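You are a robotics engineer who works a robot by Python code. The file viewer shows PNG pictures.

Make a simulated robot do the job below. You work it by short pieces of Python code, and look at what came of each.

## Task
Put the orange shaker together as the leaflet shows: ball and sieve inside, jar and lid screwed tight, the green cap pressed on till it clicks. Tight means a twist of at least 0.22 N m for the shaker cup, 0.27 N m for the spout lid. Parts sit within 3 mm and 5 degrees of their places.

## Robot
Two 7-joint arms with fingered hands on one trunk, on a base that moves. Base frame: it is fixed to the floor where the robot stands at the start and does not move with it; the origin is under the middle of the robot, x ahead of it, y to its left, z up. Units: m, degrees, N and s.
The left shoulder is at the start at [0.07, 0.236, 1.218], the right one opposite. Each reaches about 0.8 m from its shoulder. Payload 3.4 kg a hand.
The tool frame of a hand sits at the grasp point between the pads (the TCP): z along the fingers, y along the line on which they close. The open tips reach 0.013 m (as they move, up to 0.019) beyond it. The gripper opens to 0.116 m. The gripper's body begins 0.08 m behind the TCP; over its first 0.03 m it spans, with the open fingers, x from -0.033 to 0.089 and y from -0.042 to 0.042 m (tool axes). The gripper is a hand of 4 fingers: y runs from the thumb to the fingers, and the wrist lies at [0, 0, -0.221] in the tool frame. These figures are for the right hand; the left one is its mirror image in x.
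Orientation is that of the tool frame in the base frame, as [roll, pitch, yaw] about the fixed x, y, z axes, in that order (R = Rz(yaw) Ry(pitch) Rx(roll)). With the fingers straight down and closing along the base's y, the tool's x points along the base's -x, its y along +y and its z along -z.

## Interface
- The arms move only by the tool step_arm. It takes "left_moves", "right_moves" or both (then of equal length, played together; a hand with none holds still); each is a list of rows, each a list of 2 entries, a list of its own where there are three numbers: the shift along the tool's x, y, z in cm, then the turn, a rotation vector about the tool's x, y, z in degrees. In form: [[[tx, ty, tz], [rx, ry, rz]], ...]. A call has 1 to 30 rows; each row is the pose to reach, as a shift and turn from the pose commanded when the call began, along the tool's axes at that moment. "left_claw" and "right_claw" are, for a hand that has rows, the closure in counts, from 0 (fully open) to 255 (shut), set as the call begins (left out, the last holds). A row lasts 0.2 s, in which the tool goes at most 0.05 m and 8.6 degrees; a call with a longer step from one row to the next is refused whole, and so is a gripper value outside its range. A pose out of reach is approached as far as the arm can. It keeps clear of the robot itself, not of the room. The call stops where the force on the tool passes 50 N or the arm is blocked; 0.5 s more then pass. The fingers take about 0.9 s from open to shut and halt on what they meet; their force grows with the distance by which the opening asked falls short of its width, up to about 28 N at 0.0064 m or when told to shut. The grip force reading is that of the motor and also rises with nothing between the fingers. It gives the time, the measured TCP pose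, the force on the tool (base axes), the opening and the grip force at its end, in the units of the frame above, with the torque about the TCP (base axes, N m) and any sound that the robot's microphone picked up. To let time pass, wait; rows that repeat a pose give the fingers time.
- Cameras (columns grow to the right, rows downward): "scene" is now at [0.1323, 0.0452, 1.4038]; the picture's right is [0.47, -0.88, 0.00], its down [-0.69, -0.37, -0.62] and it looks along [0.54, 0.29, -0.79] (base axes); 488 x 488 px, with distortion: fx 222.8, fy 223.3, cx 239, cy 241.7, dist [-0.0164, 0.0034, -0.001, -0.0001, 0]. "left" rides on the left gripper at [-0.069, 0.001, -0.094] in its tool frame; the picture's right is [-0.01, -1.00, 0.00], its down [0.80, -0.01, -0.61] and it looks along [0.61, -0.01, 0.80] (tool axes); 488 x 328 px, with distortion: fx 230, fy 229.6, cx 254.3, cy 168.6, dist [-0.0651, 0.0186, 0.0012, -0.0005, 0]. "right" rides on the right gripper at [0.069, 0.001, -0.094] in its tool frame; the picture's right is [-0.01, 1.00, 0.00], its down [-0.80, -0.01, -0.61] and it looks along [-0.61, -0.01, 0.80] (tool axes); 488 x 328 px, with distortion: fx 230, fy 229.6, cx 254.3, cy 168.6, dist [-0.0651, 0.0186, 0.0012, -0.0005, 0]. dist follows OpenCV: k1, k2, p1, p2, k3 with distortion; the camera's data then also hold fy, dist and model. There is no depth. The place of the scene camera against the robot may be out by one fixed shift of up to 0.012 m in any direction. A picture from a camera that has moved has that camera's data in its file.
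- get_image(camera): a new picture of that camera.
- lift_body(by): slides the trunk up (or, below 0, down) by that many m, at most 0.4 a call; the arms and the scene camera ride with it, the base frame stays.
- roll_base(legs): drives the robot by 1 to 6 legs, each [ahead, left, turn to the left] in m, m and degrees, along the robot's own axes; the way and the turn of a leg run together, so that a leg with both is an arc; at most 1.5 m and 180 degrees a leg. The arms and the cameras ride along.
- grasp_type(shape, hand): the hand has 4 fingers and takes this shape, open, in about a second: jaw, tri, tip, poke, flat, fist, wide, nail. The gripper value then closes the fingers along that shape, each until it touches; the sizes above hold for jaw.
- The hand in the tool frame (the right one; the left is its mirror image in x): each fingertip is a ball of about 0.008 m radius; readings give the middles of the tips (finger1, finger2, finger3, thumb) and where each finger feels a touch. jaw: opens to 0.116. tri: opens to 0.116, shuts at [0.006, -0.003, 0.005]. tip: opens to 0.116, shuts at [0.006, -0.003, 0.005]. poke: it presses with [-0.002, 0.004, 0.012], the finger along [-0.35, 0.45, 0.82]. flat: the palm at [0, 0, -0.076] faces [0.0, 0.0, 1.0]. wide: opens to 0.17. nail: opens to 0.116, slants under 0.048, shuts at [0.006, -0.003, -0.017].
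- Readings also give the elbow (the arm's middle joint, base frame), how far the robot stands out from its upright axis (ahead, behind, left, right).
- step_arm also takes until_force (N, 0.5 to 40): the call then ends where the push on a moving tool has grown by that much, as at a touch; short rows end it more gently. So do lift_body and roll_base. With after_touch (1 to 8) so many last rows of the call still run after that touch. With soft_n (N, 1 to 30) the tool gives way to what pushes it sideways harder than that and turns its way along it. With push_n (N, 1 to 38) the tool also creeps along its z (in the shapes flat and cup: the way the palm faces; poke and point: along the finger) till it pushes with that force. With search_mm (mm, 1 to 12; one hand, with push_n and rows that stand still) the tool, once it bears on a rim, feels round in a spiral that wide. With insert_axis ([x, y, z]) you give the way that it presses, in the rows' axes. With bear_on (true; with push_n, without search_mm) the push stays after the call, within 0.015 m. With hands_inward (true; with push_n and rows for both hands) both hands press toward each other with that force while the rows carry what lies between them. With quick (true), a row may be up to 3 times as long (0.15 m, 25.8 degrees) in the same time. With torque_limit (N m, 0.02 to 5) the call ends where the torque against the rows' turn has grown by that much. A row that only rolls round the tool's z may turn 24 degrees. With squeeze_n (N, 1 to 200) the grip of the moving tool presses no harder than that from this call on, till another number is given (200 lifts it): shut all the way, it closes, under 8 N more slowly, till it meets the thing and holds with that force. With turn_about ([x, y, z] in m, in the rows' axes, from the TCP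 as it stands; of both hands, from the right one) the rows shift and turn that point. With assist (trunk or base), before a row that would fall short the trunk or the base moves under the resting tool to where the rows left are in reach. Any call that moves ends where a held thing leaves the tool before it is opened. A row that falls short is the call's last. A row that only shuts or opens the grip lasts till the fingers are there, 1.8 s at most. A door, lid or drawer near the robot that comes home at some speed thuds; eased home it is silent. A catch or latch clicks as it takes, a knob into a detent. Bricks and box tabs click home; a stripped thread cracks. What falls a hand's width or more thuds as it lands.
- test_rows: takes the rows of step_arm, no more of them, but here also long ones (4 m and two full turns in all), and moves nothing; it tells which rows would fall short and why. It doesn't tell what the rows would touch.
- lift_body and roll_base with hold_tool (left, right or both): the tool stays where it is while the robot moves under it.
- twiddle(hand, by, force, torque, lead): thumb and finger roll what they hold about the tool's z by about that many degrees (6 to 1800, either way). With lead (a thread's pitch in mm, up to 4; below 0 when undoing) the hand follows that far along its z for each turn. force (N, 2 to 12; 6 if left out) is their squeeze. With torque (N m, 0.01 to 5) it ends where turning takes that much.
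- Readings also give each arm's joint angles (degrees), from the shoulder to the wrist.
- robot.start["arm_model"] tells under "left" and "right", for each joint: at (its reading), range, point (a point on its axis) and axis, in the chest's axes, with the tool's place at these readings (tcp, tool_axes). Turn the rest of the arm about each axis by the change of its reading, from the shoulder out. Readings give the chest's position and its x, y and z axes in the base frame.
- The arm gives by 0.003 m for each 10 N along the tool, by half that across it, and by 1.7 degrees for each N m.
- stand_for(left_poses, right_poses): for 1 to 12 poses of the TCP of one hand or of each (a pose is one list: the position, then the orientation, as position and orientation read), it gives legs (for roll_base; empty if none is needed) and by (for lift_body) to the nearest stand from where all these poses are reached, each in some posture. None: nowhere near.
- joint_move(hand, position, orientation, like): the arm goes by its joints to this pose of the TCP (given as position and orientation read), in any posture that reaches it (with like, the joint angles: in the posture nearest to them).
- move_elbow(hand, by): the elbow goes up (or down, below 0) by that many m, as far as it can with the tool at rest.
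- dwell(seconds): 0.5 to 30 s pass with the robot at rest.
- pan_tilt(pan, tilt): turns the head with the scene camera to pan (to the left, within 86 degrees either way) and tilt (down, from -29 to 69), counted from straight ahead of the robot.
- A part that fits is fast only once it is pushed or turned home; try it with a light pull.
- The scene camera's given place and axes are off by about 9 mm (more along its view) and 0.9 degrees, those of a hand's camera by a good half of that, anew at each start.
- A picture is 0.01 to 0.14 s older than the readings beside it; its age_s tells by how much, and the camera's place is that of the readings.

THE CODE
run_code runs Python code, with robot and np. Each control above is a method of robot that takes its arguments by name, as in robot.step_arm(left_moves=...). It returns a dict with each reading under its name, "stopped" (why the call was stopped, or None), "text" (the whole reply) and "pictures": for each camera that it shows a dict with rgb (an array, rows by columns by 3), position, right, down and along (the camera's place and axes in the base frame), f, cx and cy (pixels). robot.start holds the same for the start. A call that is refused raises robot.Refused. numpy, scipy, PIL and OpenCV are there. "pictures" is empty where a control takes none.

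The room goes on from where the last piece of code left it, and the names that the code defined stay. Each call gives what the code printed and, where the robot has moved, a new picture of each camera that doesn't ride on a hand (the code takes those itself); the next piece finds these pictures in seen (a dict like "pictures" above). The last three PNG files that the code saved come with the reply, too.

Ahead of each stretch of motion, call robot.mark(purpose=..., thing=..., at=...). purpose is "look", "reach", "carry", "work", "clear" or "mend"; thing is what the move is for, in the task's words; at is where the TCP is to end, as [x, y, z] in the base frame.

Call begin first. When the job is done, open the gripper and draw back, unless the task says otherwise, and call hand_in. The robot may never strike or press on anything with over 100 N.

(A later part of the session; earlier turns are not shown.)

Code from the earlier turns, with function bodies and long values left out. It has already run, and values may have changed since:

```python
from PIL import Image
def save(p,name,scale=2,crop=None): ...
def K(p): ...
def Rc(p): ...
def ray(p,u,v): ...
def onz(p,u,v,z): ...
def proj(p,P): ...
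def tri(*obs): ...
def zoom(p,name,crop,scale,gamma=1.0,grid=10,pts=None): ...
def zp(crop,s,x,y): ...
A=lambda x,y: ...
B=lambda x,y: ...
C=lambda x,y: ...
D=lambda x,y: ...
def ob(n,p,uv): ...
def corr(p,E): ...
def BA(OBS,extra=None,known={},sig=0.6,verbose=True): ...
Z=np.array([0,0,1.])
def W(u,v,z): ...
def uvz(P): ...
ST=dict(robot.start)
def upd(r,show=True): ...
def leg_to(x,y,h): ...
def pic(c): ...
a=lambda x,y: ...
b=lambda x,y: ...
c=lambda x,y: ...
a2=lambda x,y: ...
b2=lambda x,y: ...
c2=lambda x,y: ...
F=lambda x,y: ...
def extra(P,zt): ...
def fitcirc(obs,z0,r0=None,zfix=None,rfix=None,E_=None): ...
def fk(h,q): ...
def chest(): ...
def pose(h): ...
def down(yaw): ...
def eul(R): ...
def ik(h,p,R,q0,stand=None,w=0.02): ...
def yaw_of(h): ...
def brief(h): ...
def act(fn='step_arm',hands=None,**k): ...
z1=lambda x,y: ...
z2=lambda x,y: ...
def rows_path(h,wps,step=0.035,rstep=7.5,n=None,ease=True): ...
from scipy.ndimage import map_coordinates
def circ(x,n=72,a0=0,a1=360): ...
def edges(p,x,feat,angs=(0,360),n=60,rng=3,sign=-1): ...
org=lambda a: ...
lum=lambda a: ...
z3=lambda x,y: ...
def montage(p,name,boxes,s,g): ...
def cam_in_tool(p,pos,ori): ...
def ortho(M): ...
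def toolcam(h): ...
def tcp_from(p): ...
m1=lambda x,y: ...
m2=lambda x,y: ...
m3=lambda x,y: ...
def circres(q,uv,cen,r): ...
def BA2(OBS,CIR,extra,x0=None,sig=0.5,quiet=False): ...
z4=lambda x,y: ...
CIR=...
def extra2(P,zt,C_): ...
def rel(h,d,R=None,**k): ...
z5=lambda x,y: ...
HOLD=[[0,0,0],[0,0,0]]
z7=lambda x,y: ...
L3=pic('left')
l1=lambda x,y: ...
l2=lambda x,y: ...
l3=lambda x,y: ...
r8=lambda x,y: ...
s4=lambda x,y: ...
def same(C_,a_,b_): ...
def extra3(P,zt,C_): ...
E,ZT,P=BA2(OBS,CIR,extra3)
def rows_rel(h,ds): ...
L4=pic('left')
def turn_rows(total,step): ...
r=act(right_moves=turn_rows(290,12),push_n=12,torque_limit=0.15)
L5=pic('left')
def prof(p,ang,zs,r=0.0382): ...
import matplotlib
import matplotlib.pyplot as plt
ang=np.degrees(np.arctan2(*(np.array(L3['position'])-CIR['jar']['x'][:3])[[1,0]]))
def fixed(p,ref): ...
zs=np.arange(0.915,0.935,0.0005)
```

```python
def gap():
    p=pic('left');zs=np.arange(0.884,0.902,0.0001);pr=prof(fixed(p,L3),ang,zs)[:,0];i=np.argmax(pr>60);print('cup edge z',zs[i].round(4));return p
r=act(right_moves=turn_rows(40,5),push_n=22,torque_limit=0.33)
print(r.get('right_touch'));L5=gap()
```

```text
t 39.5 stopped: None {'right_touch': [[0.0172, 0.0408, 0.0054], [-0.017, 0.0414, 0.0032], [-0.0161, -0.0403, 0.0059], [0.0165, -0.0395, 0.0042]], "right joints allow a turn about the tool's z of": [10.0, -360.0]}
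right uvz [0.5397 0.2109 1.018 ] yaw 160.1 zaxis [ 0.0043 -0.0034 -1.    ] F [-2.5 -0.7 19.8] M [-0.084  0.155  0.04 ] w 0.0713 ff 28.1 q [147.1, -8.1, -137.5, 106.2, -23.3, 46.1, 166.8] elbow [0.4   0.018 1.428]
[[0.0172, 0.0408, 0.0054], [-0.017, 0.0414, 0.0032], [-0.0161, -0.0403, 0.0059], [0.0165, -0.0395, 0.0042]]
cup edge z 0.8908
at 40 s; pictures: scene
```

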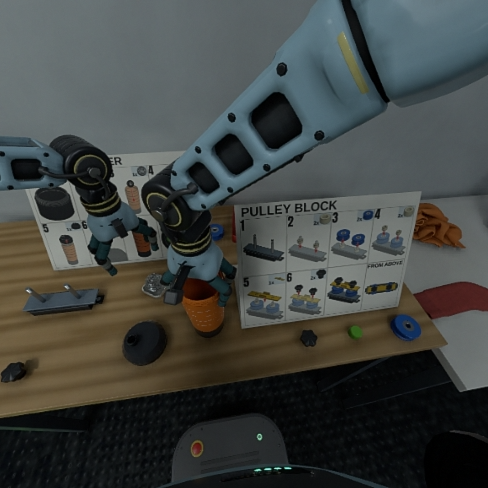

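```python
up=[[0,0,-0.3],[0,0,0]]
r=act(right_moves=[up],right_claw=45)
rows=turn_rows(-192,24)
r=act(right_moves=rows)
R9=pic('right');zoom(R9,'a.png',(0,0,488,328),2.5,0.6,50);L6=gap()
```

```text
t 40.5 stopped: None {"right joints allow a turn about the tool's z of": [10.0, -360.0]}
right uvz [0.5416 0.2102 1.012 ] yaw 160.0 zaxis [ 0.0033 -0.0012 -1.    ] F [0.4 0.6 0.8] M [-0.014  0.024  0.04 ] w 0.0964 ff 0.1 q [147.0, -8.3, -137.7, 106.9, -23.3, 45.0, 167.2] elbow [0.399 0.019 1.431]
t 42.8 stopped: None {"right joints allow a turn about the tool's z of": [210.0, -170.0]}
right uvz [0.541  0.2113 1.0124] yaw -8.0 zaxis [ 0.0032 -0.0022 -1.    ] F [0.3 0.1 0.4] M [ 0.005 -0.022  0.01 ] w 0.0978 ff 0.2 q [119.2, 12.0, -113.5, 106.9, -66.0, 67.5, 2.1] elbow [ 0.482 -0.068  1.34 ]
cup edge z 0.8924
at 43 s; pictures: scene, a.png
```

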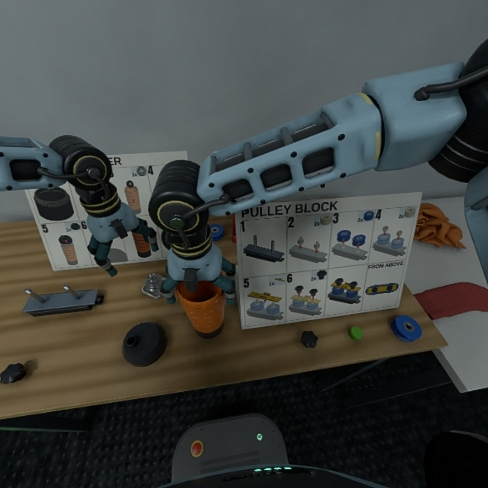

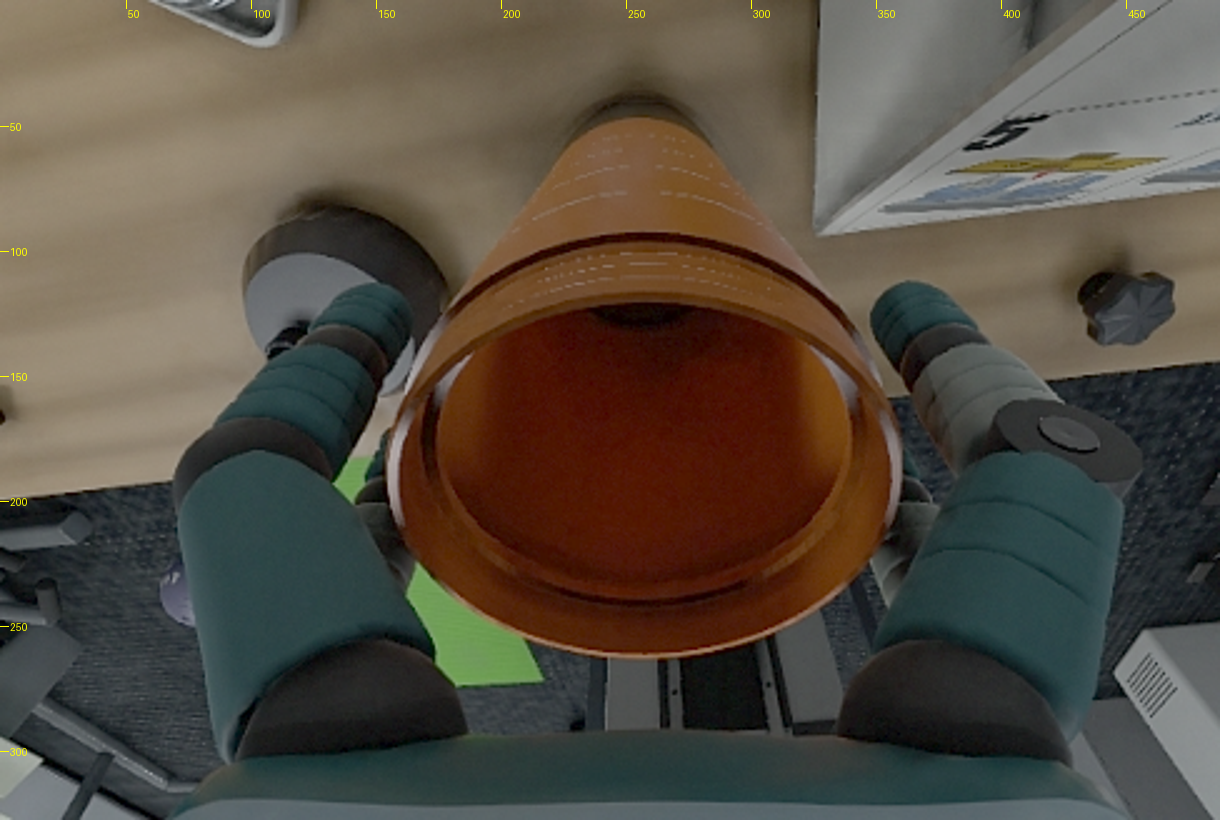

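```python
r=act(right_moves=[HOLD],right_claw=255)
y0=yaw_of('right')
r=act(right_moves=turn_rows(170,6),push_n=22,torque_limit=0.30)
print('turned',(y0-yaw_of('right'))%360,r.get('right_touch'));L5=gap()
```

```text
t 44.3 stopped: None {'left_mean force': [-0.08, 0.09, -0.01], 'right_mean force': [0.08, -0.32, 0.1], 'right_touch': [[0.0174, 0.0394, 0.0045], [-0.0161, 0.0398, 0.0045], [-0.0174, -0.0415, 0.0044], [0.0171, -0.0406, 0.0043]], "right joints allow a turn about the tool's z of": [210.0, -170.0]}
right uvz [0.541  0.2112 1.012 ] yaw -8.1 zaxis [ 0.0032 -0.0022 -1.    ] F [0.8 0.6 0.3] M [-0.012  0.034 -0.03 ] w 0.0728 ff 28.2 q [119.2, 12.0, -113.6, 106.9, -66.0, 67.4, 2.2] elbow [ 0.482 -0.068  1.34 ]
t 50.7 stopped: None {'right_touch': [[0.0172, 0.0401, 0.0034], [-0.0168, 0.0404, 0.0037], [-0.0168, -0.0412, 0.0039], [0.0174, -0.04, 0.0035]], "right joints allow a turn about the tool's z of": [30.0, -340.0]}
right uvz [0.5426 0.2116 1.01  ] yaw -178.0 zaxis [ 0.0016  0.0053 -1.    ] F [ 0.4  0.3 22. ] M [-0.078  0.02   0.04 ] w 0.0718 ff 28.2 q [139.8, -2.1, -132.8, 106.5, -37.0, 48.5, 154.5] elbow [ 0.427 -0.009  1.414]
turned 169.90000000000003 [[0.0172, 0.0401, 0.0034], [-0.0168, 0.0404, 0.0037], [-0.0168, -0.0412, 0.0039], [0.0174, -0.04, 0.0035]]
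cup edge z 0.8884
at 51 s; pictures: scene
```

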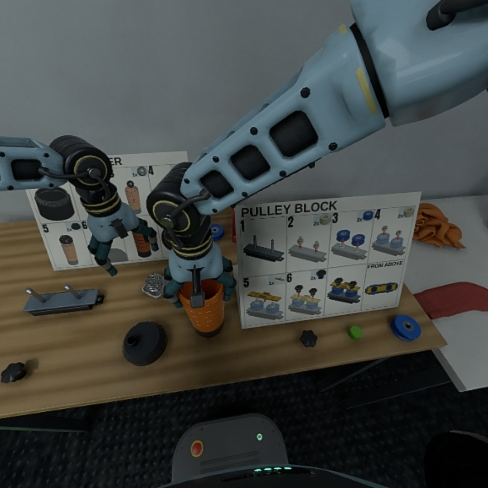

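```python
def cross(zs,pr,lvl,rising=True):
    i=np.argmax(pr>lvl) if rising else np.argmax(pr<lvl)
    return zs[i]
def joint(p):
    q=fixed(p,L3);zs=np.arange(0.846,0.862,0.0001);pr=prof(q,ang,zs).sum(1);zb=zs[np.argmin(np.gradient(pr))]
    zs=np.arange(0.880,0.902,0.0001);pr=prof(q,ang,zs).sum(1);ze=zs[np.argmax(np.gradient(pr))]
    zs=np.arange(0.915,0.94,0.0001);pr=prof(q,ang,zs,0.040)[:,2];zr=zs[np.argmax(pr)]
    return round(zb,4),round(ze,4),round(zr,4),round(ze-zb,4),round(zr-zb,4)
for p,n in((L4,'set'),(L6,'330 unloaded'),(L5,'500 loaded')): print(n,joint(p))
ims=[]
for p in (L4,L6,L5):
    zoom(p,'t.png',(260,180,330,245),7,0.5,10);ims.append(Image.open('t.png').copy())
M=Image.new('RGB',(490*3,455));[M.paste(i,(490*k,0)) for k,i in enumerate(ims)];M.save('a.png')
import os;os.remove('t.png')
```

```text
set (np.float64(0.8533), np.float64(0.8966), np.float64(0.9375), np.float64(0.0433), np.float64(0.0842))
330 unloaded (np.float64(0.8521), np.float64(0.8922), np.float64(0.9336), np.float64(0.0401), np.float64(0.0815))
500 loaded (np.float64(0.8501), np.float64(0.8886), np.float64(0.9298), np.float64(0.0385), np.float64(0.0797))
at 51 s; pictures: a.png
```

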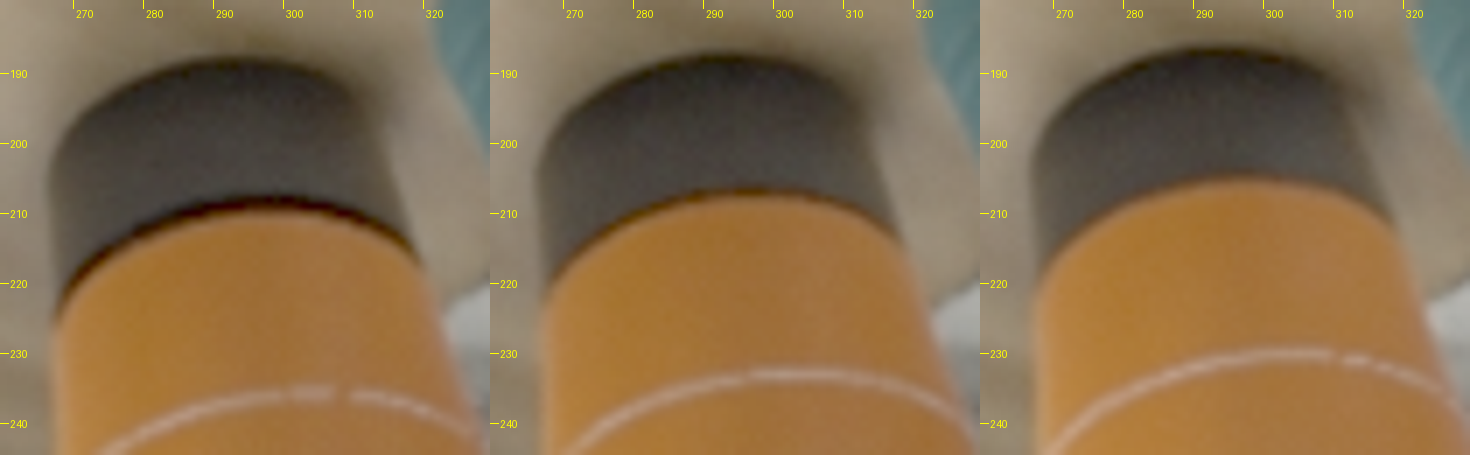

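```python
y0=yaw_of('right')
r=act(right_moves=turn_rows(25,4.2),push_n=22,torque_limit=0.30)
print('turned',(y0-yaw_of('right'))%360,r.get('right_touch'));L7=pic('left');print(joint(L7))
```

```text
t 52.5 stopped: None {'right_touch': [[0.0173, 0.0398, 0.004], [-0.016, 0.0399, 0.0045], [-0.0173, -0.0407, 0.0041], [0.0177, -0.0409, 0.0043]], "right joints allow a turn about the tool's z of": [10.0, -360.0]}
right uvz [0.5428 0.2115 1.0097] yaw 157.3 zaxis [ 0.0075  0.0044 -1.    ] F [ 0.8  0.3 22.1] M [-0.07  0.09  0.11] w 0.0718 ff 27.6 q [144.0, -6.3, -136.4, 106.6, -28.7, 45.4, 173.3] elbow [0.412 0.011 1.424]
turned 24.69999999999999 [[0.0173, 0.0398, 0.004], [-0.016, 0.0399, 0.0045], [-0.0173, -0.0407, 0.0041], [0.0177, -0.0409, 0.0043]]
(np.float64(0.8503), np.float64(0.8884), np.float64(0.9296), np.float64(0.0381), np.float64(0.0793))
at 52 s; pictures: scene
```

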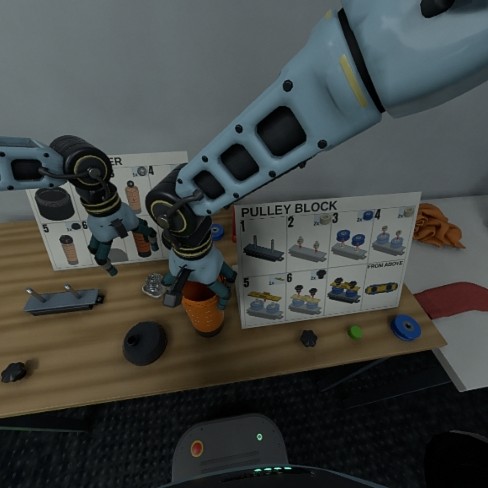

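```python
r=act(right_moves=[[[0,0,-0.6],[0,0,0]]],right_claw=45)
r=act(right_moves=turn_rows(-216,24))
r=act(right_moves=[HOLD],right_claw=255)
y0=yaw_of('right')
r=act(right_moves=[HOLD,HOLD]+turn_rows(24,3),push_n=24,torque_limit=0.32)
print('turned',(y0-yaw_of('right'))%360,r.get('right_touch'));L7=pic('left');print(joint(L7))
```

```text
t 53.3 stopped: None {"right joints allow a turn about the tool's z of": [10.0, -360.0]}
right uvz [0.542  0.2104 1.0084] yaw 157.2 zaxis [ 0.0046  0.0019 -1.    ] F [ 0.6 -0.6  0.2] M [ 0.007 -0.053 -0.04 ] w 0.0901 ff 0.0 q [145.1, -7.0, -136.9, 107.1, -26.8, 44.9, 172.3] elbow [0.407 0.016 1.425]
t 55.8 stopped: None {"right joints allow a turn about the tool's z of": [230.0, -150.0]}
right uvz [0.541  0.2098 1.0064] yaw 13.2 zaxis [-0.0038  0.0009 -1.    ] F [-1.3 -0.5 -0.5] M [ 0.044 -0.032 -0.01 ] w 0.0951 ff 0.1 q [115.4, 13.2, -111.0, 106.7, -69.3, 69.9, -18.0] elbow [ 0.489 -0.077  1.327]
t 57.2 stopped: None {'left_mean force': [0.03, 0.22, 0.0], 'right_mean force': [-0.05, 0.12, 0.09], 'right_touch': [[0.0176, 0.0411, 0.0041], [-0.0168, 0.041, 0.0037], [-0.0172, -0.038, 0.0055], [0.0176, -0.0388, 0.0039]], "right joints allow a turn about the tool's z of": [230.0, -150.0]}
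right uvz [0.541  0.2098 1.0061] yaw 13.0 zaxis [-0.0034 -0.0008 -1.    ] F [-0.2  0.1 -0.2] M [ 0.007  0.029 -0.01 ] w 0.0707 ff 28.3 q [115.3, 13.2, -111.1, 106.7, -69.3, 69.9, -18.0] elbow [ 0.489 -0.077  1.327]
t 61.0 stopped: None {'right_touch': [[0.0167, 0.042, 0.0037], [-0.0165, 0.0405, 0.004], [-0.0166, -0.0388, 0.0043], [0.0184, -0.0383, 0.0045]], "right joints allow a turn about the tool's z of": [200.0, -180.0]}
right uvz [0.5406 0.2112 1.0053] yaw -10.2 zaxis [ 0.0028 -0.0041 -1.    ] F [ 0.2 -1.4 22.3] M [-0.128  0.146  0.25 ] w 0.0697 ff 28.2 q [116.8, 12.1, -112.8, 106.2, -68.0, 68.4, 4.6] elbow [ 0.486 -0.07   1.329]
turned 23.199999999999996 [[0.0167, 0.042, 0.0037], [-0.0165, 0.0405, 0.004], [-0.0166, -0.0388, 0.0043], [0.0184, -0.0383, 0.0045]]
(np.float64(0.8516), np.float64(0.8893), np.float64(0.9301), np.float64(0.0377), np.float64(0.0785))
at 61 s; pictures: scene
```

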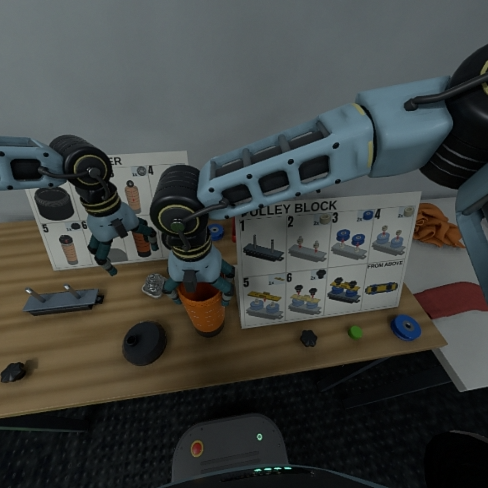

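```python
y0=yaw_of('right')
r=act(right_moves=turn_rows(18,3),push_n=26,torque_limit=0.14)
print('turned',(y0-yaw_of('right'))%360,r.get('right_touch'));L7=pic('left');print(joint(L7))
```

```text
t 62.7 stopped: None {'right_touch': [[0.0162, 0.0425, 0.004], [-0.0162, 0.041, 0.0039], [-0.0168, -0.0378, 0.0043], [0.0176, -0.0371, 0.004]], "right joints allow a turn about the tool's z of": [180.0, -200.0]}
right uvz [0.5405 0.2108 1.0052] yaw -28.3 zaxis [ 0.0007 -0.0024 -1.    ] F [-1.4 -0.7 25.3] M [-0.152  0.131  0.33 ] w 0.0696 ff 27.7 q [118.2, 11.6, -114.2, 106.2, -66.5, 67.0, 22.0] elbow [ 0.483 -0.07   1.334]
turned 18.099999999999998 [[0.0162, 0.0425, 0.004], [-0.0162, 0.041, 0.0039], [-0.0168, -0.0378, 0.0043], [0.0176, -0.0371, 0.004]]
(np.float64(0.852), np.float64(0.8897), np.float64(0.9307), np.float64(0.0377), np.float64(0.0787))
at 63 s; pictures: scene
```

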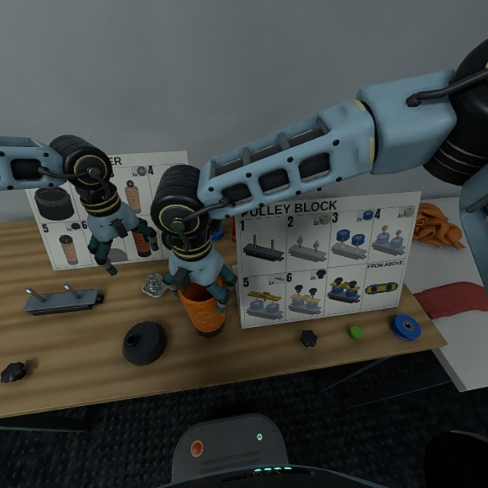

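```python
y0=yaw_of('right')
r=act(right_moves=turn_rows(9,3),push_n=28,torque_limit=0.12)
print('turned',(y0-yaw_of('right'))%360,r.get('right_touch'))
L8=pic('left');print(joint(L8));zoom(L8,'a.png',(0,0,488,328),2.5,0.8,50)
```

```text
t 63.9 stopped: None {'right_touch': [[0.0168, 0.0423, 0.004], [-0.0168, 0.0413, 0.0037], [-0.0174, -0.0382, 0.0041], [0.0183, -0.0376, 0.0042]], "right joints allow a turn about the tool's z of": [170.0, -200.0]}
right uvz [0.5404 0.2113 1.0051] yaw -37.0 zaxis [-0.0007 -0.0038 -1.    ] F [-0.4 -2.  28. ] M [-0.097  0.148  0.32 ] w 0.0696 ff 28.6 q [118.8, 11.2, -114.9, 106.0, -65.6, 66.3, 30.2] elbow [ 0.483 -0.065  1.338]
turned 8.700000000000003 [[0.0168, 0.0423, 0.004], [-0.0168, 0.0413, 0.0037], [-0.0174, -0.0382, 0.0041], [0.0183, -0.0376, 0.0042]]
(np.float64(0.8519), np.float64(0.8896), np.float64(0.9304), np.float64(0.0377), np.float64(0.0785))
at 64 s; pictures: scene, a.png
```

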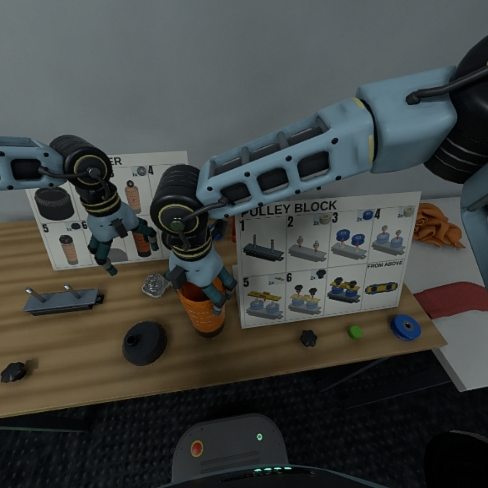

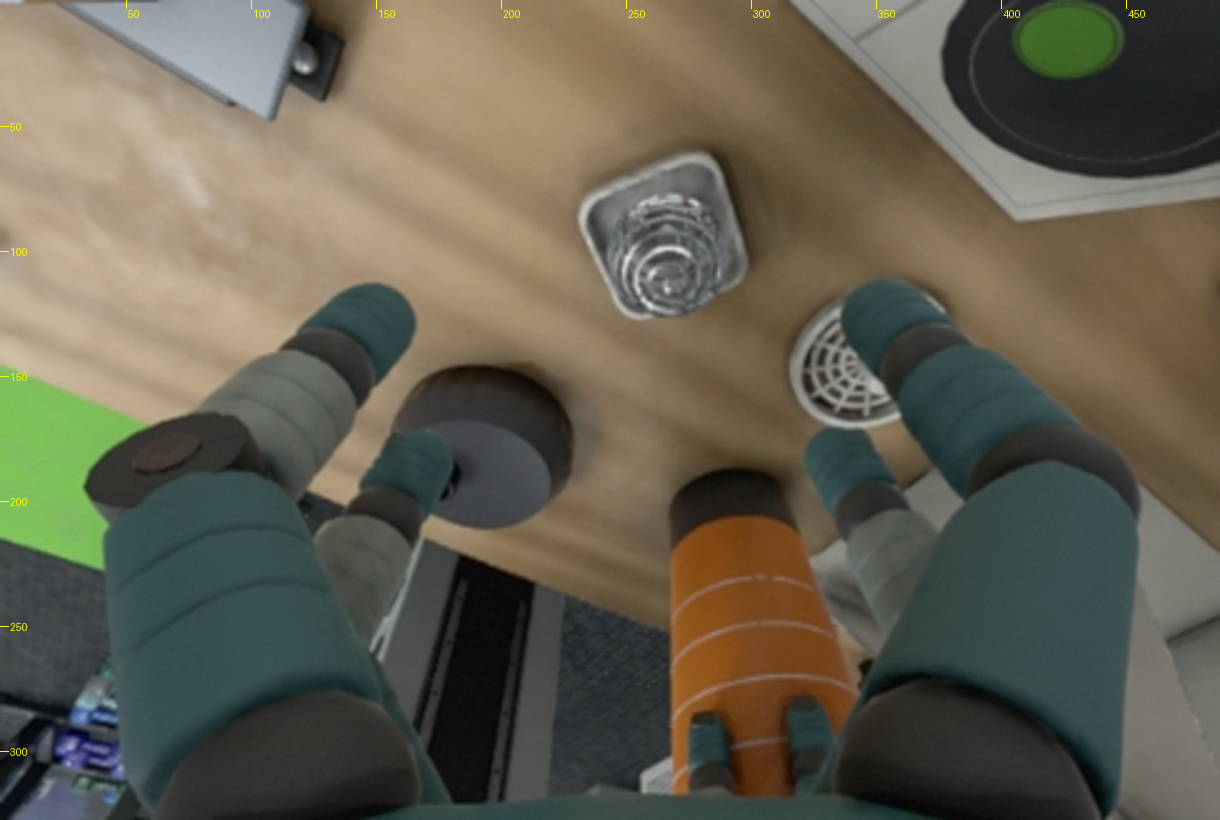

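```python
for p,uv in((L3,l2(512,537)),(L8,D(665,257))):
    print(uvz(onz(corr(p,E),*uv,0.879)),uvz(tcp_from(p)[0]))
ball=(onz(corr(L3,E),*l2(512,537),0.879)+onz(corr(L8,E),*D(665,257),0.879)+P['ball'])/3
robot.mark(purpose='clear',thing='shaker cup',at=W(0.47,0.02,1.10).tolist())
act(right_moves=[[[0,0,-0.9],[0,0,0]]],right_claw=30)
pr=uvz(pose('right')[0])
rr=rows_path('right',[(W(pr[0],pr[1],1.06),down(335),-12),(W(0.525,0.17,1.095),down(360),-37),(W(0.47,0.02,1.10),down(410),-87)],step=0.03)
t=robot.test_rows(right_moves=rr);print(len(rr),t['text'])
act(right_moves=rr)
robot.mark(purpose='reach',thing='ball',at=(ball+Z*0.003).tolist())
act('grasp_type',shape='jaw',hand='left')
rl=rows_path('left',[(ball+Z*0.05,down(215)),(ball+Z*0.003,down(215))],step=0.02)
print(robot.test_rows(left_moves=rl)['text'])
S5=pic('scene');zoom(S5,'a.png',(130,220,270,360),7,0.6,10)
```

```text
[0.6595 0.3478 0.879 ] [0.6645 0.3694 1.0007]
[0.659  0.3488 0.879 ] [0.663  0.3697 1.0006]
t 64.7 stopped: None {"right joints allow a turn about the tool's z of": [170.0, -200.0]}
right uvz [0.5416 0.2097 1.0035] yaw -37.7 zaxis [-0.0021 -0.0028 -1.    ] F [-0.2 -1.   0.4] M [-0.007  0.012  0.   ] w 0.0951 ff 0.0 q [119.1, 11.3, -115.0, 106.7, -65.8, 66.1, 31.3] elbow [ 0.482 -0.066  1.339]
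12 every row is in reach
right fingertips at the last pose, as now bent (base frame): [[0.512, 0.125, 1.095], [0.496, 0.091, 1.095], [0.389, 0.143, 1.094], [0.404, 0.178, 1.096]]
t 67.9 stopped: None {"right joints allow a turn about the tool's z of": [250.0, -110.0]}
right uvz [0.4677 0.0201 1.1004] yaw 49.8 zaxis [ 0.0096  0.0033 -0.9999] F [0.2 0.4 0.2] M [ 0.017 -0.015  0.03 ] w 0.1013 ff 0.1 q [123.2, 62.6, -98.3, 139.1, -64.5, 92.3, -63.8] elbow [ 0.366 -0.267  1.295]
t 68.8 stopped: None {}
left uvz [0.6646 0.3685 0.9994] yaw -145.0 zaxis [-0.0014 -0.001  -1.    ] F [ 0.6 -0.5  0.7] M [-0.019  0.046  0.03 ] w 0.115 ff 0.0 q [-58.9, 146.4, 50.0, 96.1, -64.8, 67.8, -6.5] elbow [0.455 0.563 1.324]
left hand would fall short: row 3, 4, 5, 6, 7 (row 3: joint 1, 2 at its end (1 is at the shoulder); short by 0.014 m and 0.0 degrees; another posture of the arm reaches the last pose; with assist the robot looks for a place from which the rows are in reach)
left fingertips at the last pose, as now bent (base frame): [[0.516, 0.557, 0.877], [0.491, 0.529, 0.877], [0.59, 0.443, 0.877], [0.615, 0.471, 0.877]]
at 69 s; pictures: scene, a.png
```

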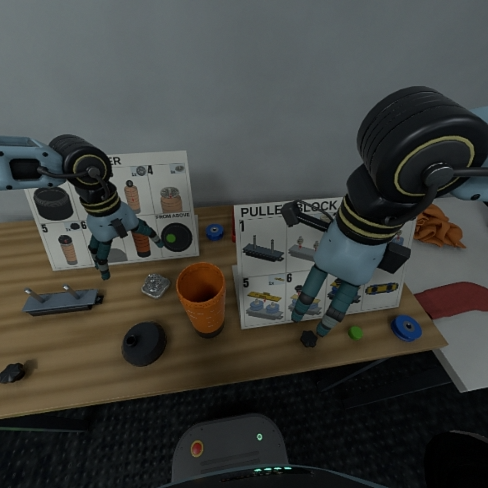

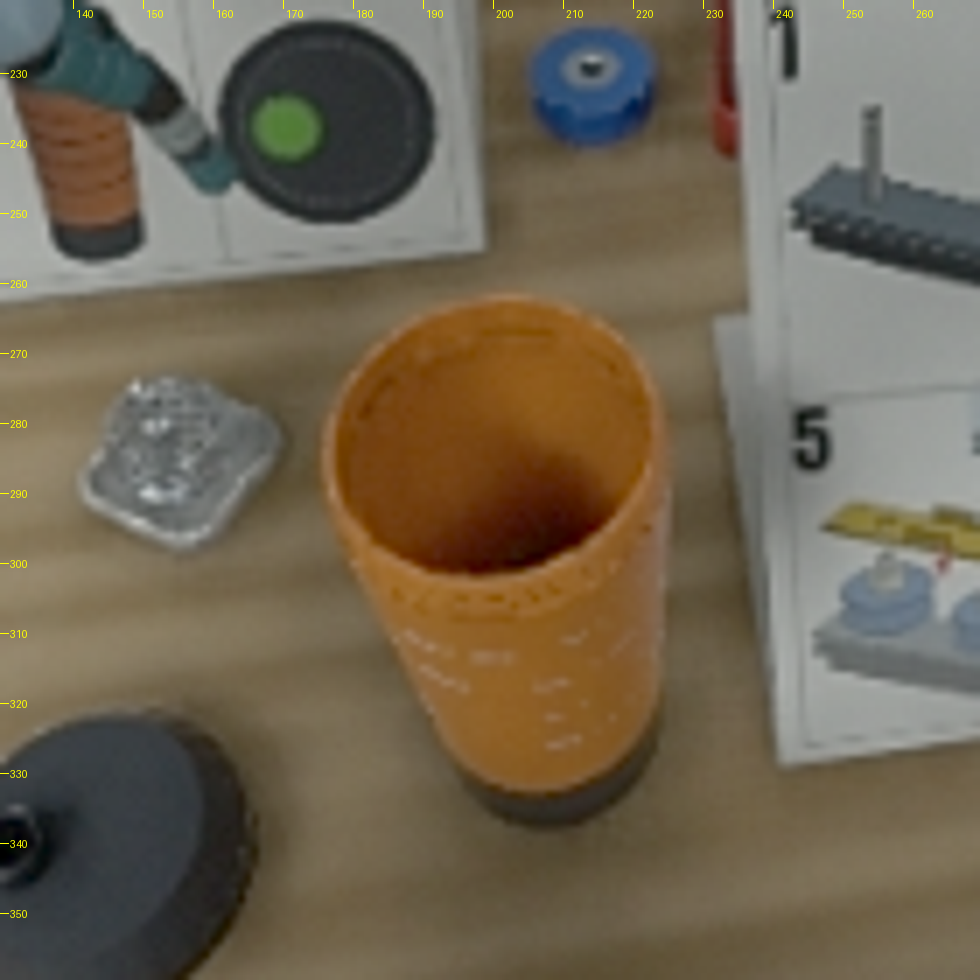

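```python
q0=np.array(ST['left_joint angles']);cp,cR=chest()
alt=q0.copy();alt[0]+=180;alt[1]=180-alt[1];alt[2]-=180
print(alt,uvz(cp+cR@fk('left',alt)[0]))
def jpath(h,qa,qb,n=11):
    for t in np.linspace(0,1,n):
        p,R,pts=fk(h,qa+(qb-qa)*t);print('  ',round(t,1),uvz(cp+cR@p).round(3),'z',uvz(cR@R[:,2]).round(2),'elbow',uvz(cp+cR@pts[3]).round(2))
for tgt in [(0.54,0.47,1.03),(0.58,0.44,1.02)]:
    q,e,pts=ik('left',W(*tgt),down(215),[115,65,-125,110,-65,70,-6]);print(tgt,q.round(0),e,pts[3]);jpath('left',q0,q)
q=np.array([115,65,-125,110,-65,70,-6.])
for tgt in [(0.66,0.35,0.98),(0.66,0.35,0.882),(0.541,0.21,1.06),(0.665,0.224,0.876)]:
    q,e,pts=ik('left',W(*tgt),down(215),q);print(tgt,q.round(0),round(e,4),pts[3])
```

```text
[ 121.1   33.6 -130.    96.1  -64.8   67.8   -6.5] [0.6635 0.3665 1.0017]
(0.54, 0.47, 1.03) [ 127.   74. -123.  128.  -81.   87.   -4.] 1.1660384212998256e-07 [0.3272 0.6878 1.2645]
   0.0 [0.663 0.366 1.002] z [-0. -0. -1.] elbow [0.46 0.56 1.33]
   0.1 [0.672 0.493 1.054] z [ 0.08  0.15 -0.98] elbow [0.4  0.6  1.37]
   0.2 [0.642 0.595 1.092] z [ 0.11  0.22 -0.97] elbow [0.34 0.63 1.38]
   0.3 [0.597 0.658 1.1  ] z [ 0.1   0.19 -0.98] elbow [0.28 0.66 1.37]
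   0.4 [0.558 0.678 1.08 ] z [ 0.1   0.09 -0.99] elbow [0.24 0.68 1.34]
   0.5 [0.539 0.66  1.049] z [ 0.1  -0.05 -0.99] elbow [0.22 0.69 1.3 ]
   0.6 [0.538 0.615 1.023] z [ 0.08 -0.17 -0.98] elbow [0.22 0.7  1.26]
   0.7 [0.544 0.558 1.011] z [ 0.05 -0.25 -0.97] elbow [0.24 0.71 1.23]
   0.8 [0.547 0.507 1.012] z [ 0.01 -0.25 -0.97] elbow [0.27 0.7  1.22]
   0.9 [0.545 0.475 1.019] z [-0.01 -0.16 -0.99] elbow [0.31 0.7  1.23]
   1.0 [0.54 0.47 1.03] z [ 0.  0. -1.] elbow [0.33 0.69 1.26]
(0.58, 0.44, 1.02) [ 125.   61. -124.  119.  -78.   79.   -3.] 4.762430400065482e-08 [0.3745 0.6595 1.2913]
   0.0 [0.663 0.366 1.002] z [-0. -0. -1.] elbow [0.46 0.56 1.33]
   0.1 [0.675 0.498 1.053] z [ 0.09  0.13 -0.99] elbow [0.4  0.6  1.36]
   0.2 [0.648 0.601 1.086] z [ 0.12  0.17 -0.98] elbow [0.33 0.64 1.37]
   0.3 [0.606 0.661 1.085] z [ 0.13  0.11 -0.99] elbow [0.28 0.67 1.36]
   0.4 [0.576 0.673 1.058] z [ 0.14 -0.02 -0.99] elbow [0.24 0.69 1.32]
   0.5 [0.566 0.642 1.024] z [ 0.14 -0.17 -0.98] elbow [0.23 0.7  1.27]
   0.6 [0.573 0.584 1.001] z [ 0.11 -0.3  -0.95] elbow [0.25 0.71 1.23]
   0.7 [0.582 0.517 0.994] z [ 0.06 -0.36 -0.93] elbow [0.28 0.7  1.21]
   0.8 [0.584 0.461 0.999] z [ 0.   -0.33 -0.94] elbow [0.32 0.69 1.22]
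   0.9 [0.582 0.433 1.007] z [-0.02 -0.21 -0.98] elbow [0.36 0.68 1.24]
   1.0 [0.58 0.44 1.02] z [ 0.  0. -1.] elbow [0.37 0.66 1.29]
(0.66, 0.35, 0.98) [ 113.   35. -122.   96.  -73.   70.   -1.] 0.0 [0.4666 0.5658 1.2958]
(0.66, 0.35, 0.882) [ 102.   31. -126.   92.  -79.   60.    0.] 0.0 [0.485  0.5509 1.2517]
(0.541, 0.21, 1.06) [ 123.   20. -110.  110.  -63.   74.   26.] 0.0 [0.4698 0.4975 1.3533]
(0.665, 0.224, 0.876) [  97.    9. -122.   77.  -75.   62.    7.] 0.0 [0.5135 0.4498 1.2352]
at 69 s; pictures: none, as the robot has not moved
```

```python
tg=W(0.535,0.495,1.03)
q,e,pts=ik('left',tg,down(215),[122,80,-120,128,-81,87,-4]);print(q.round(0),pts[3]);jpath('left',q0,q,6)
robot.mark(purpose='reach',thing='ball',at=(ball+Z*0.003).tolist())
try:
    r=act('joint_move',hand='left',position=tg.tolist(),orientation=eul(down(215)),like=q.tolist())
    rl=rows_path('left',[(W(0.64,0.37,0.975),down(215)),(ball+Z*0.05,down(215))],step=0.03)
    print(robot.test_rows(left_moves=rl)['text'])
except robot.Refused as ex: print(ex)
```

```text
[ 124.   80. -119.  128.  -83.   90.   -8.] [0.3064 0.6966 1.2464]
   0.0 [0.663 0.366 1.002] z [-0. -0. -1.] elbow [0.46 0.56 1.33]
   0.2 [0.643 0.593 1.095] z [ 0.1   0.24 -0.96] elbow [0.34 0.62 1.39]
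   0.4 [0.554 0.687 1.092] z [ 0.08  0.15 -0.99] elbow [0.24 0.67 1.35]
   0.6 [0.524 0.643 1.033] z [ 0.07 -0.09 -0.99] elbow [0.21 0.7  1.27]
   0.8 [0.535 0.544 1.013] z [ 0.01 -0.19 -0.98] elbow [0.25 0.71 1.22]
   1.0 [0.535 0.495 1.03 ] z [ 0.  0. -1.] elbow [0.31 0.7  1.25]
t 73.2 stopped: None {}
left uvz [0.5359 0.4946 1.0303] yaw -144.9 zaxis [ 0.0024 -0.0004 -1.    ] F [ 0.  -0.7 -0.5] M [-0.041  0.     0.01 ] w 0.1158 ff 0.1 q [115.3, 80.6, -109.8, 128.6, -83.7, 91.4, -7.3] elbow [0.306 0.701 1.239]
every row is in reach
left fingertips at the last pose, as now bent (base frame): [[0.515, 0.557, 0.924], [0.49, 0.528, 0.924], [0.59, 0.442, 0.923], [0.615, 0.471, 0.923]]
at 73 s; pictures: scene
```

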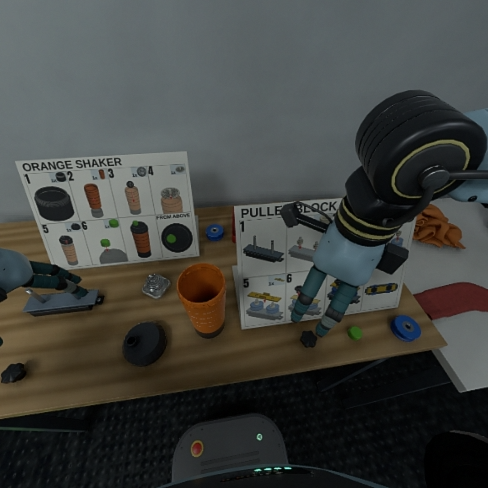

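```python
act(left_moves=rl,left_claw=115)
L9=pic('left');q=corr(L9,E)
def sphere_outline(q,c_,r,n=36):
    d=c_-q['position'];d/=np.linalg.norm(d);e1=np.cross(d,Z);e1/=np.linalg.norm(e1);e2=np.cross(d,e1)
    return proj(q,[c_+r*(np.cos(t)*e1+np.sin(t)*e2) for t in np.linspace(0,2*np.pi,n,endpoint=False)])
zoom(L9,'a.png',(160,40,350,220),6,0.8,10,sphere_outline(q,ball,0.023))
tp,tR=tcp_from(L9);print(tR.inv().apply(ball-tp))
```

```text
t 75.9 stopped: None {"left joints allow a turn about the tool's z of": [170.0, -170.0]}
left uvz [0.6597 0.3482 0.9283] yaw -144.9 zaxis [-0.  0. -1.] F [-0.3  0.5  0.2] M [ 0.029 -0.007 -0.02 ] w 0.0632 ff 0.0 q [99.6, 36.0, -114.0, 95.0, -83.6, 71.1, 1.5] elbow [0.471 0.572 1.246]
[ 0.0008 -0.0007  0.0505]
at 76 s; pictures: scene, a.png
```

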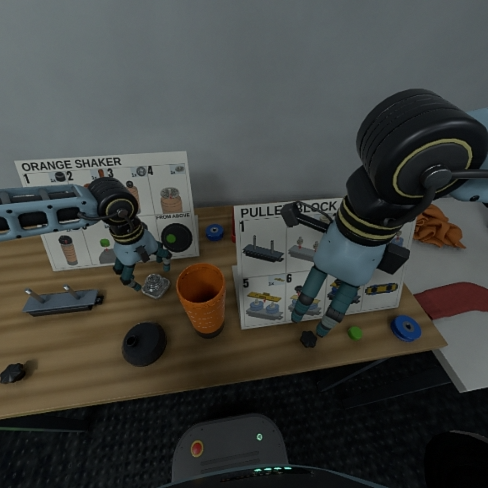

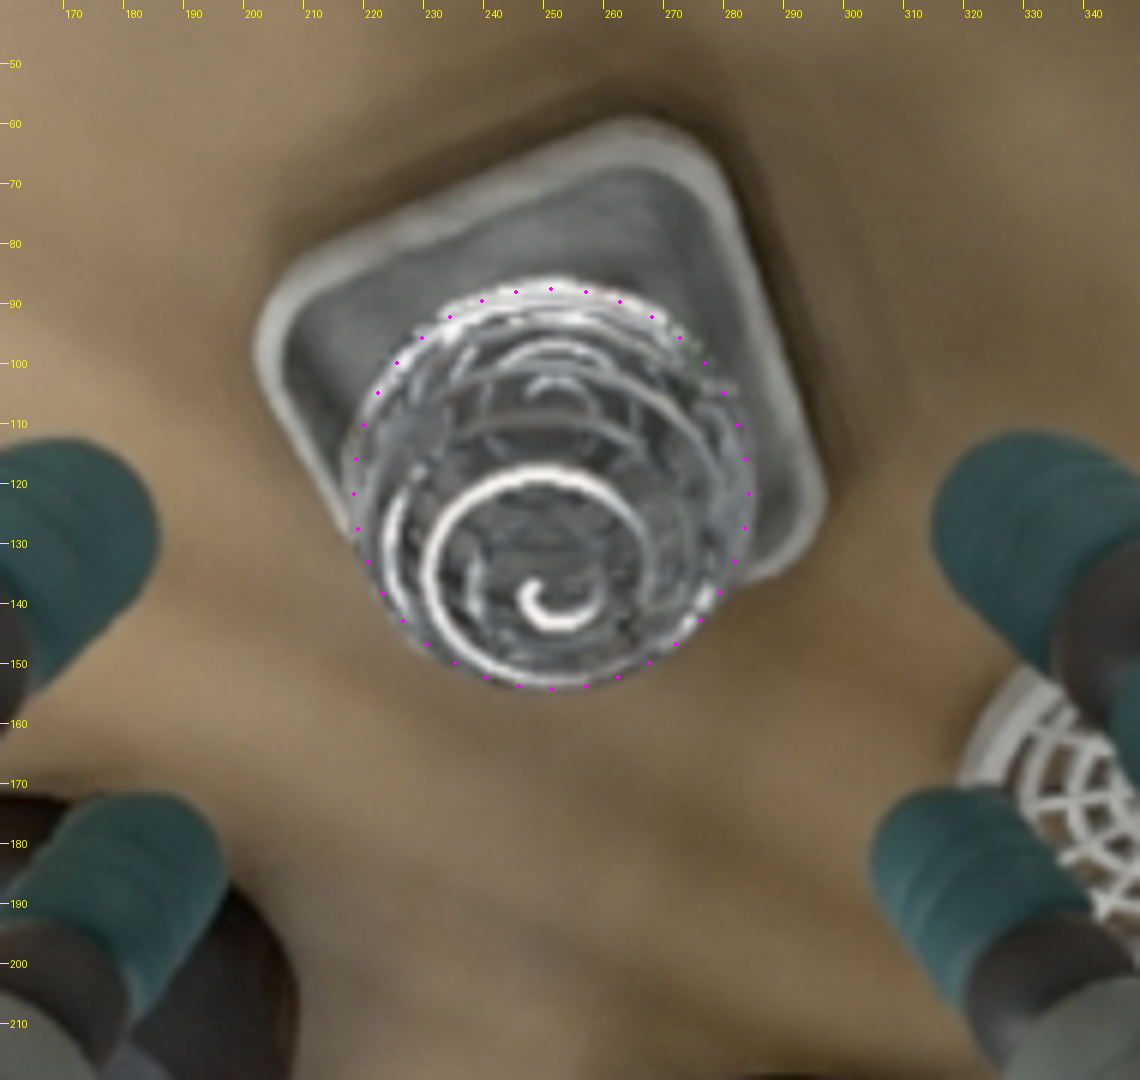

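```python
act(left_moves=rel('left',[ball[0]-tp[0],ball[1]-tp[1],-0.047],step=0.016))
r=act(left_moves=[HOLD],left_claw=255,squeeze_n=8);print(r.get('left_touch'),r['left_fingertips'])
L10=pic('left');zoom(L10,'a.png',(0,0,488,328),2.5,0.8,50)
s5=lambda x,y:zp((130,220),7,x,y)
rimS5=[s5(*q) for q in[(323,455),(350,375),(420,315),(510,293),(600,318),(655,380),(665,440),(625,525),(550,575),(470,586),(390,562),(340,510)]]
rim=fitcirc([(S5,rimS5)],1.04,rfix=0.0433)
```

```text
t 77.1 stopped: None {"left joints allow a turn about the tool's z of": [170.0, -170.0]}
left uvz [0.658  0.3464 0.8825] yaw -144.9 zaxis [-0.  0. -1.] F [ 0.1 -0.3 -0.8] M [0.002 0.01  0.   ] w 0.0632 ff 0.1 q [94.2, 34.1, -115.8, 92.3, -87.2, 66.4, 2.1] elbow [0.481 0.562 1.225]
t 79.0 stopped: None {'left_mean force': [-0.08, 0.01, 0.18], 'left_touch': [[-0.0148, 0.0191, 0.0046], [0.0153, 0.019, 0.004], [0.015, -0.0189, 0.0036], [-0.0147, -0.0179, 0.0047]], 'right_mean force': [0.1, 0.0, -0.14], "left joints allow a turn about the tool's z of": [170.0, -170.0]}
left uvz [0.6579 0.3464 0.8822] yaw -144.9 zaxis [-0.  0. -1.] F [0.1 0.1 0.5] M [ 0.039 -0.01   0.   ] w 0.0319 ff 7.7 q [94.2, 34.1, -115.8, 92.3, -87.3, 66.3, 2.1] elbow [0.481 0.562 1.225]
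[[-0.0148, 0.0191, 0.0046], [0.0153, 0.019, 0.004], [0.015, -0.0189, 0.0036], [-0.0147, -0.0179, 0.0047]] [[-0.0197, 0.0234, 0.0039], [0.0181, 0.0224, 0.004], [0.0192, -0.0229, 0.0035], [-0.0187, -0.022, 0.0034]]
c [0.4676 0.3326 1.0529] uvz [0.5349 0.2077 1.0529] r 0.0433 rms px 0.18 sd [0.0013 0.0007 0.0023 9.    ]
at 79 s; pictures: scene, a.png
```

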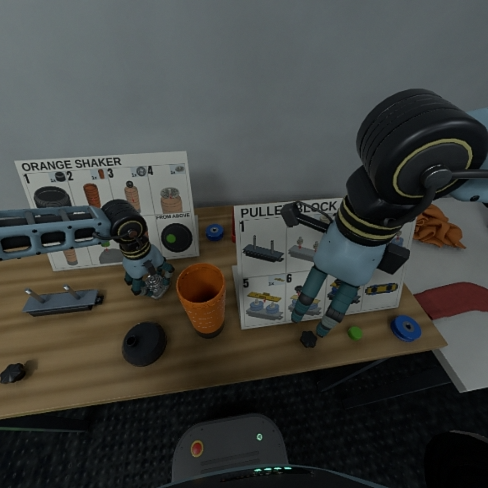

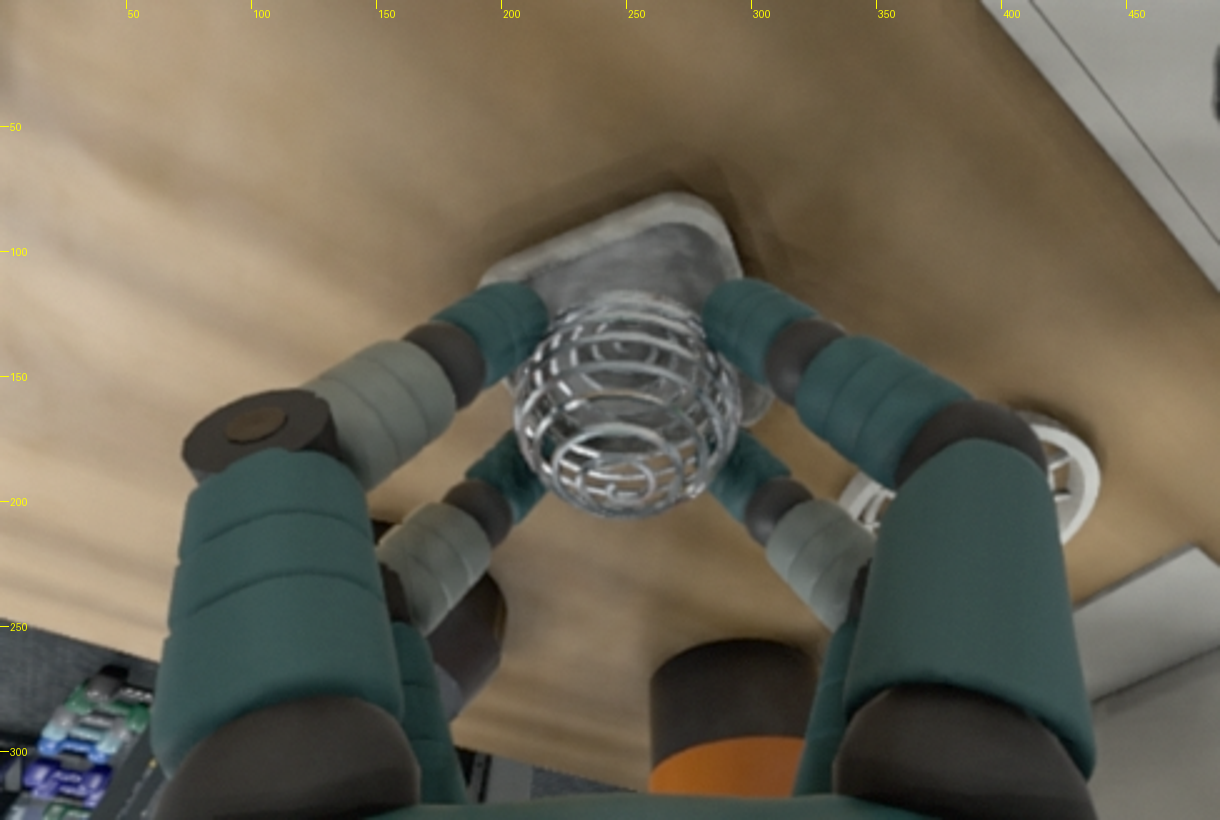

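```python
CUP=W(0.541,0.210,1.044)
robot.mark(purpose='carry',thing='ball',at=(CUP+Z*0.016).tolist())
pl=uvz(pose('left')[0])
rl=rows_path('left',[(W(pl[0],pl[1],0.93),down(217)),(W(0.635,0.32,1.05),down(226)),(W(0.575,0.25,1.092),down(236)),(W(0.541,0.210,1.08),down(240))],step=0.03)
t=robot.test_rows(left_moves=rl);print(len(rl),t['text'])
if 'every row' in t['text']:
    r=act(left_moves=rl);print(r.get('left_touch'))
    L11=pic('left');q=corr(L11,E);zoom(L11,'a.png',(140,40,370,240),5,0.8,10,proj(q,circ([*CUP,0.0433])))
```

```text
11 every row is in reach
left fingertips at the last pose, as now bent (base frame): [[0.455, 0.362, 1.076], [0.445, 0.326, 1.076], [0.489, 0.313, 1.075], [0.499, 0.35, 1.075]]
t 81.9 stopped: None {'left_touch': [[-0.0148, 0.0192, 0.004], [0.0142, 0.0186, 0.0041], [0.0145, -0.0187, 0.0045], [-0.0152, -0.0178, 0.0041]], "left joints allow a turn about the tool's z of": [230.0, -160.0]}
left uvz [0.5404 0.2108 1.0794] yaw -120.1 zaxis [-0.0009 -0.0015 -1.    ] F [-1.  -0.   0.3] M [ 0.022  0.005 -0.04 ] w 0.0314 ff 8.2 q [117.9, 21.7, -101.7, 109.1, -65.7, 81.1, 52.8] elbow [0.475 0.509 1.336]
[[-0.0148, 0.0192, 0.004], [0.0142, 0.0186, 0.0041], [0.0145, -0.0187, 0.0045], [-0.0152, -0.0178, 0.0041]]
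at 82 s; pictures: scene, a.png
```

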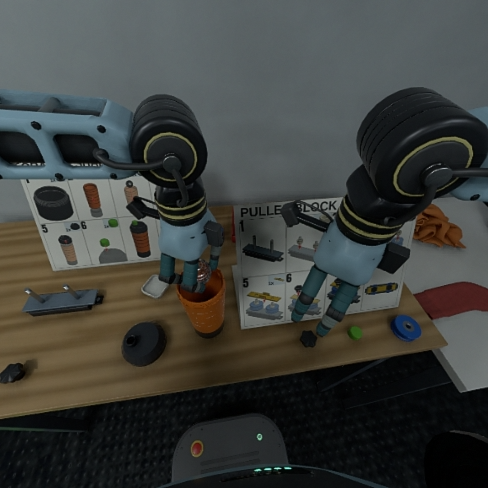

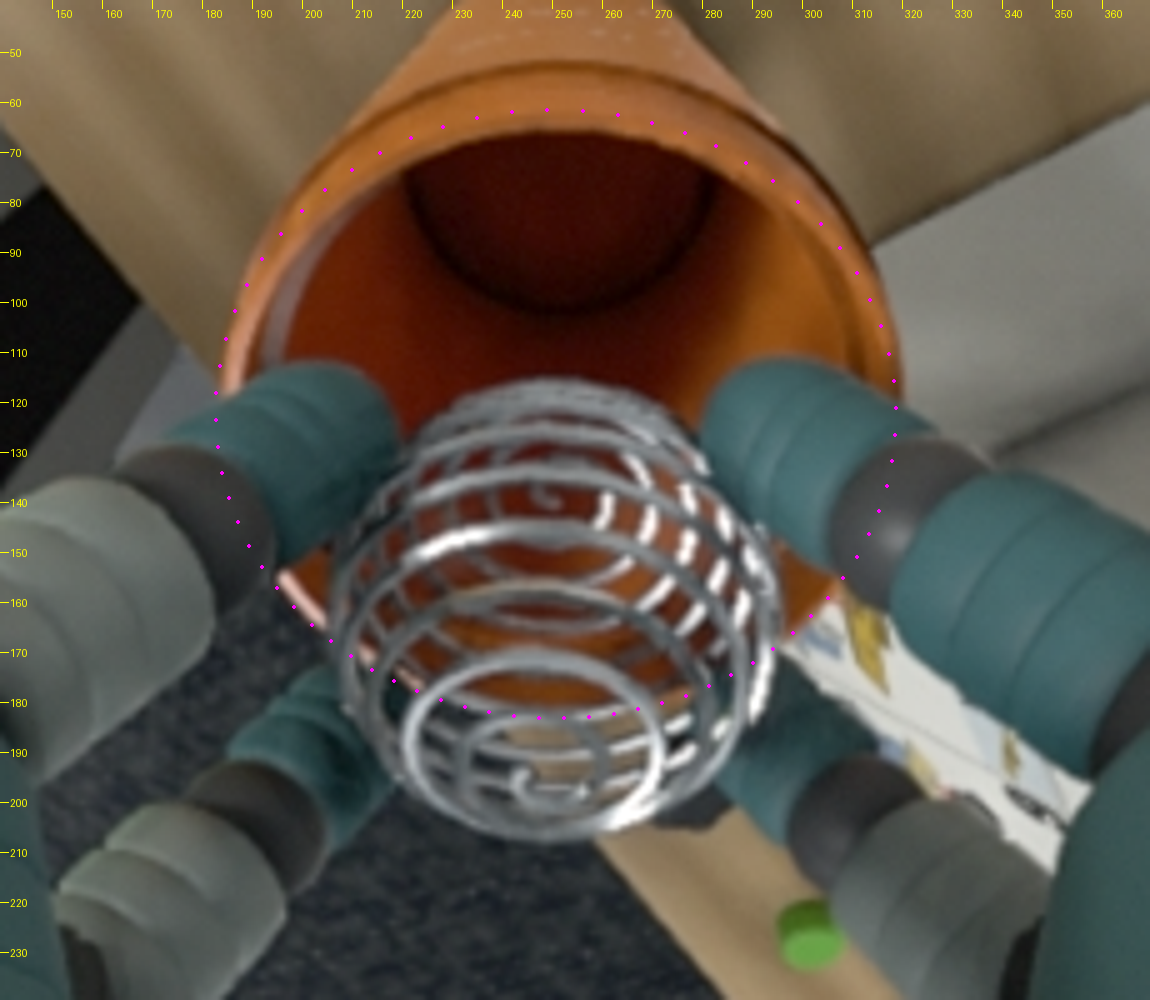

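```python
act(left_moves=rel('left',[0,0,-0.020],step=0.01))
r=act(left_moves=[HOLD],left_claw=160);print([l for l in r['text'].split('\n') if 'sound' in l or 'hear' in l])
L12=pic('left');q=corr(L12,E);zoom(L12,'a.png',(140,40,370,240),5,0.6,10,proj(q,circ([*CUP,0.0433])))
```

```text
t 82.9 stopped: None {'left_touch': [[-0.015, 0.0186, 0.0039], [0.0148, 0.0182, 0.0039], [0.0139, -0.019, 0.0039], [-0.0148, -0.0176, 0.0038]], "left joints allow a turn about the tool's z of": [230.0, -160.0]}
left uvz [0.5401 0.2114 1.0592] yaw -120.2 zaxis [-0.0009 -0.0015 -1.    ] F [ 0.  -0.3  0. ] M [-0.01   0.002  0.01 ] w 0.0314 ff 7.9 q [116.1, 21.6, -103.4, 110.1, -68.1, 79.0, 53.5] elbow [0.478 0.506 1.328]
t 84.1 stopped: None {'left_mean force': [-0.11, -0.16, -0.15], 'right_mean force': [-0.14, 0.06, -0.01], "left joints allow a turn about the tool's z of": [230.0, -160.0], 'heard': 'thud'}
left uvz [0.5398 0.2113 1.0591] yaw -120.2 zaxis [-0.0018 -0.003  -1.    ] F [0.2 0.  0.1] M [-0.012 -0.007  0.03 ] w 0.0427 ff 0.1 q [116.1, 21.6, -103.4, 110.2, -68.1, 78.9, 53.6] elbow [0.478 0.506 1.328]
['heard: thud']
at 84 s; pictures: scene, a.png
```

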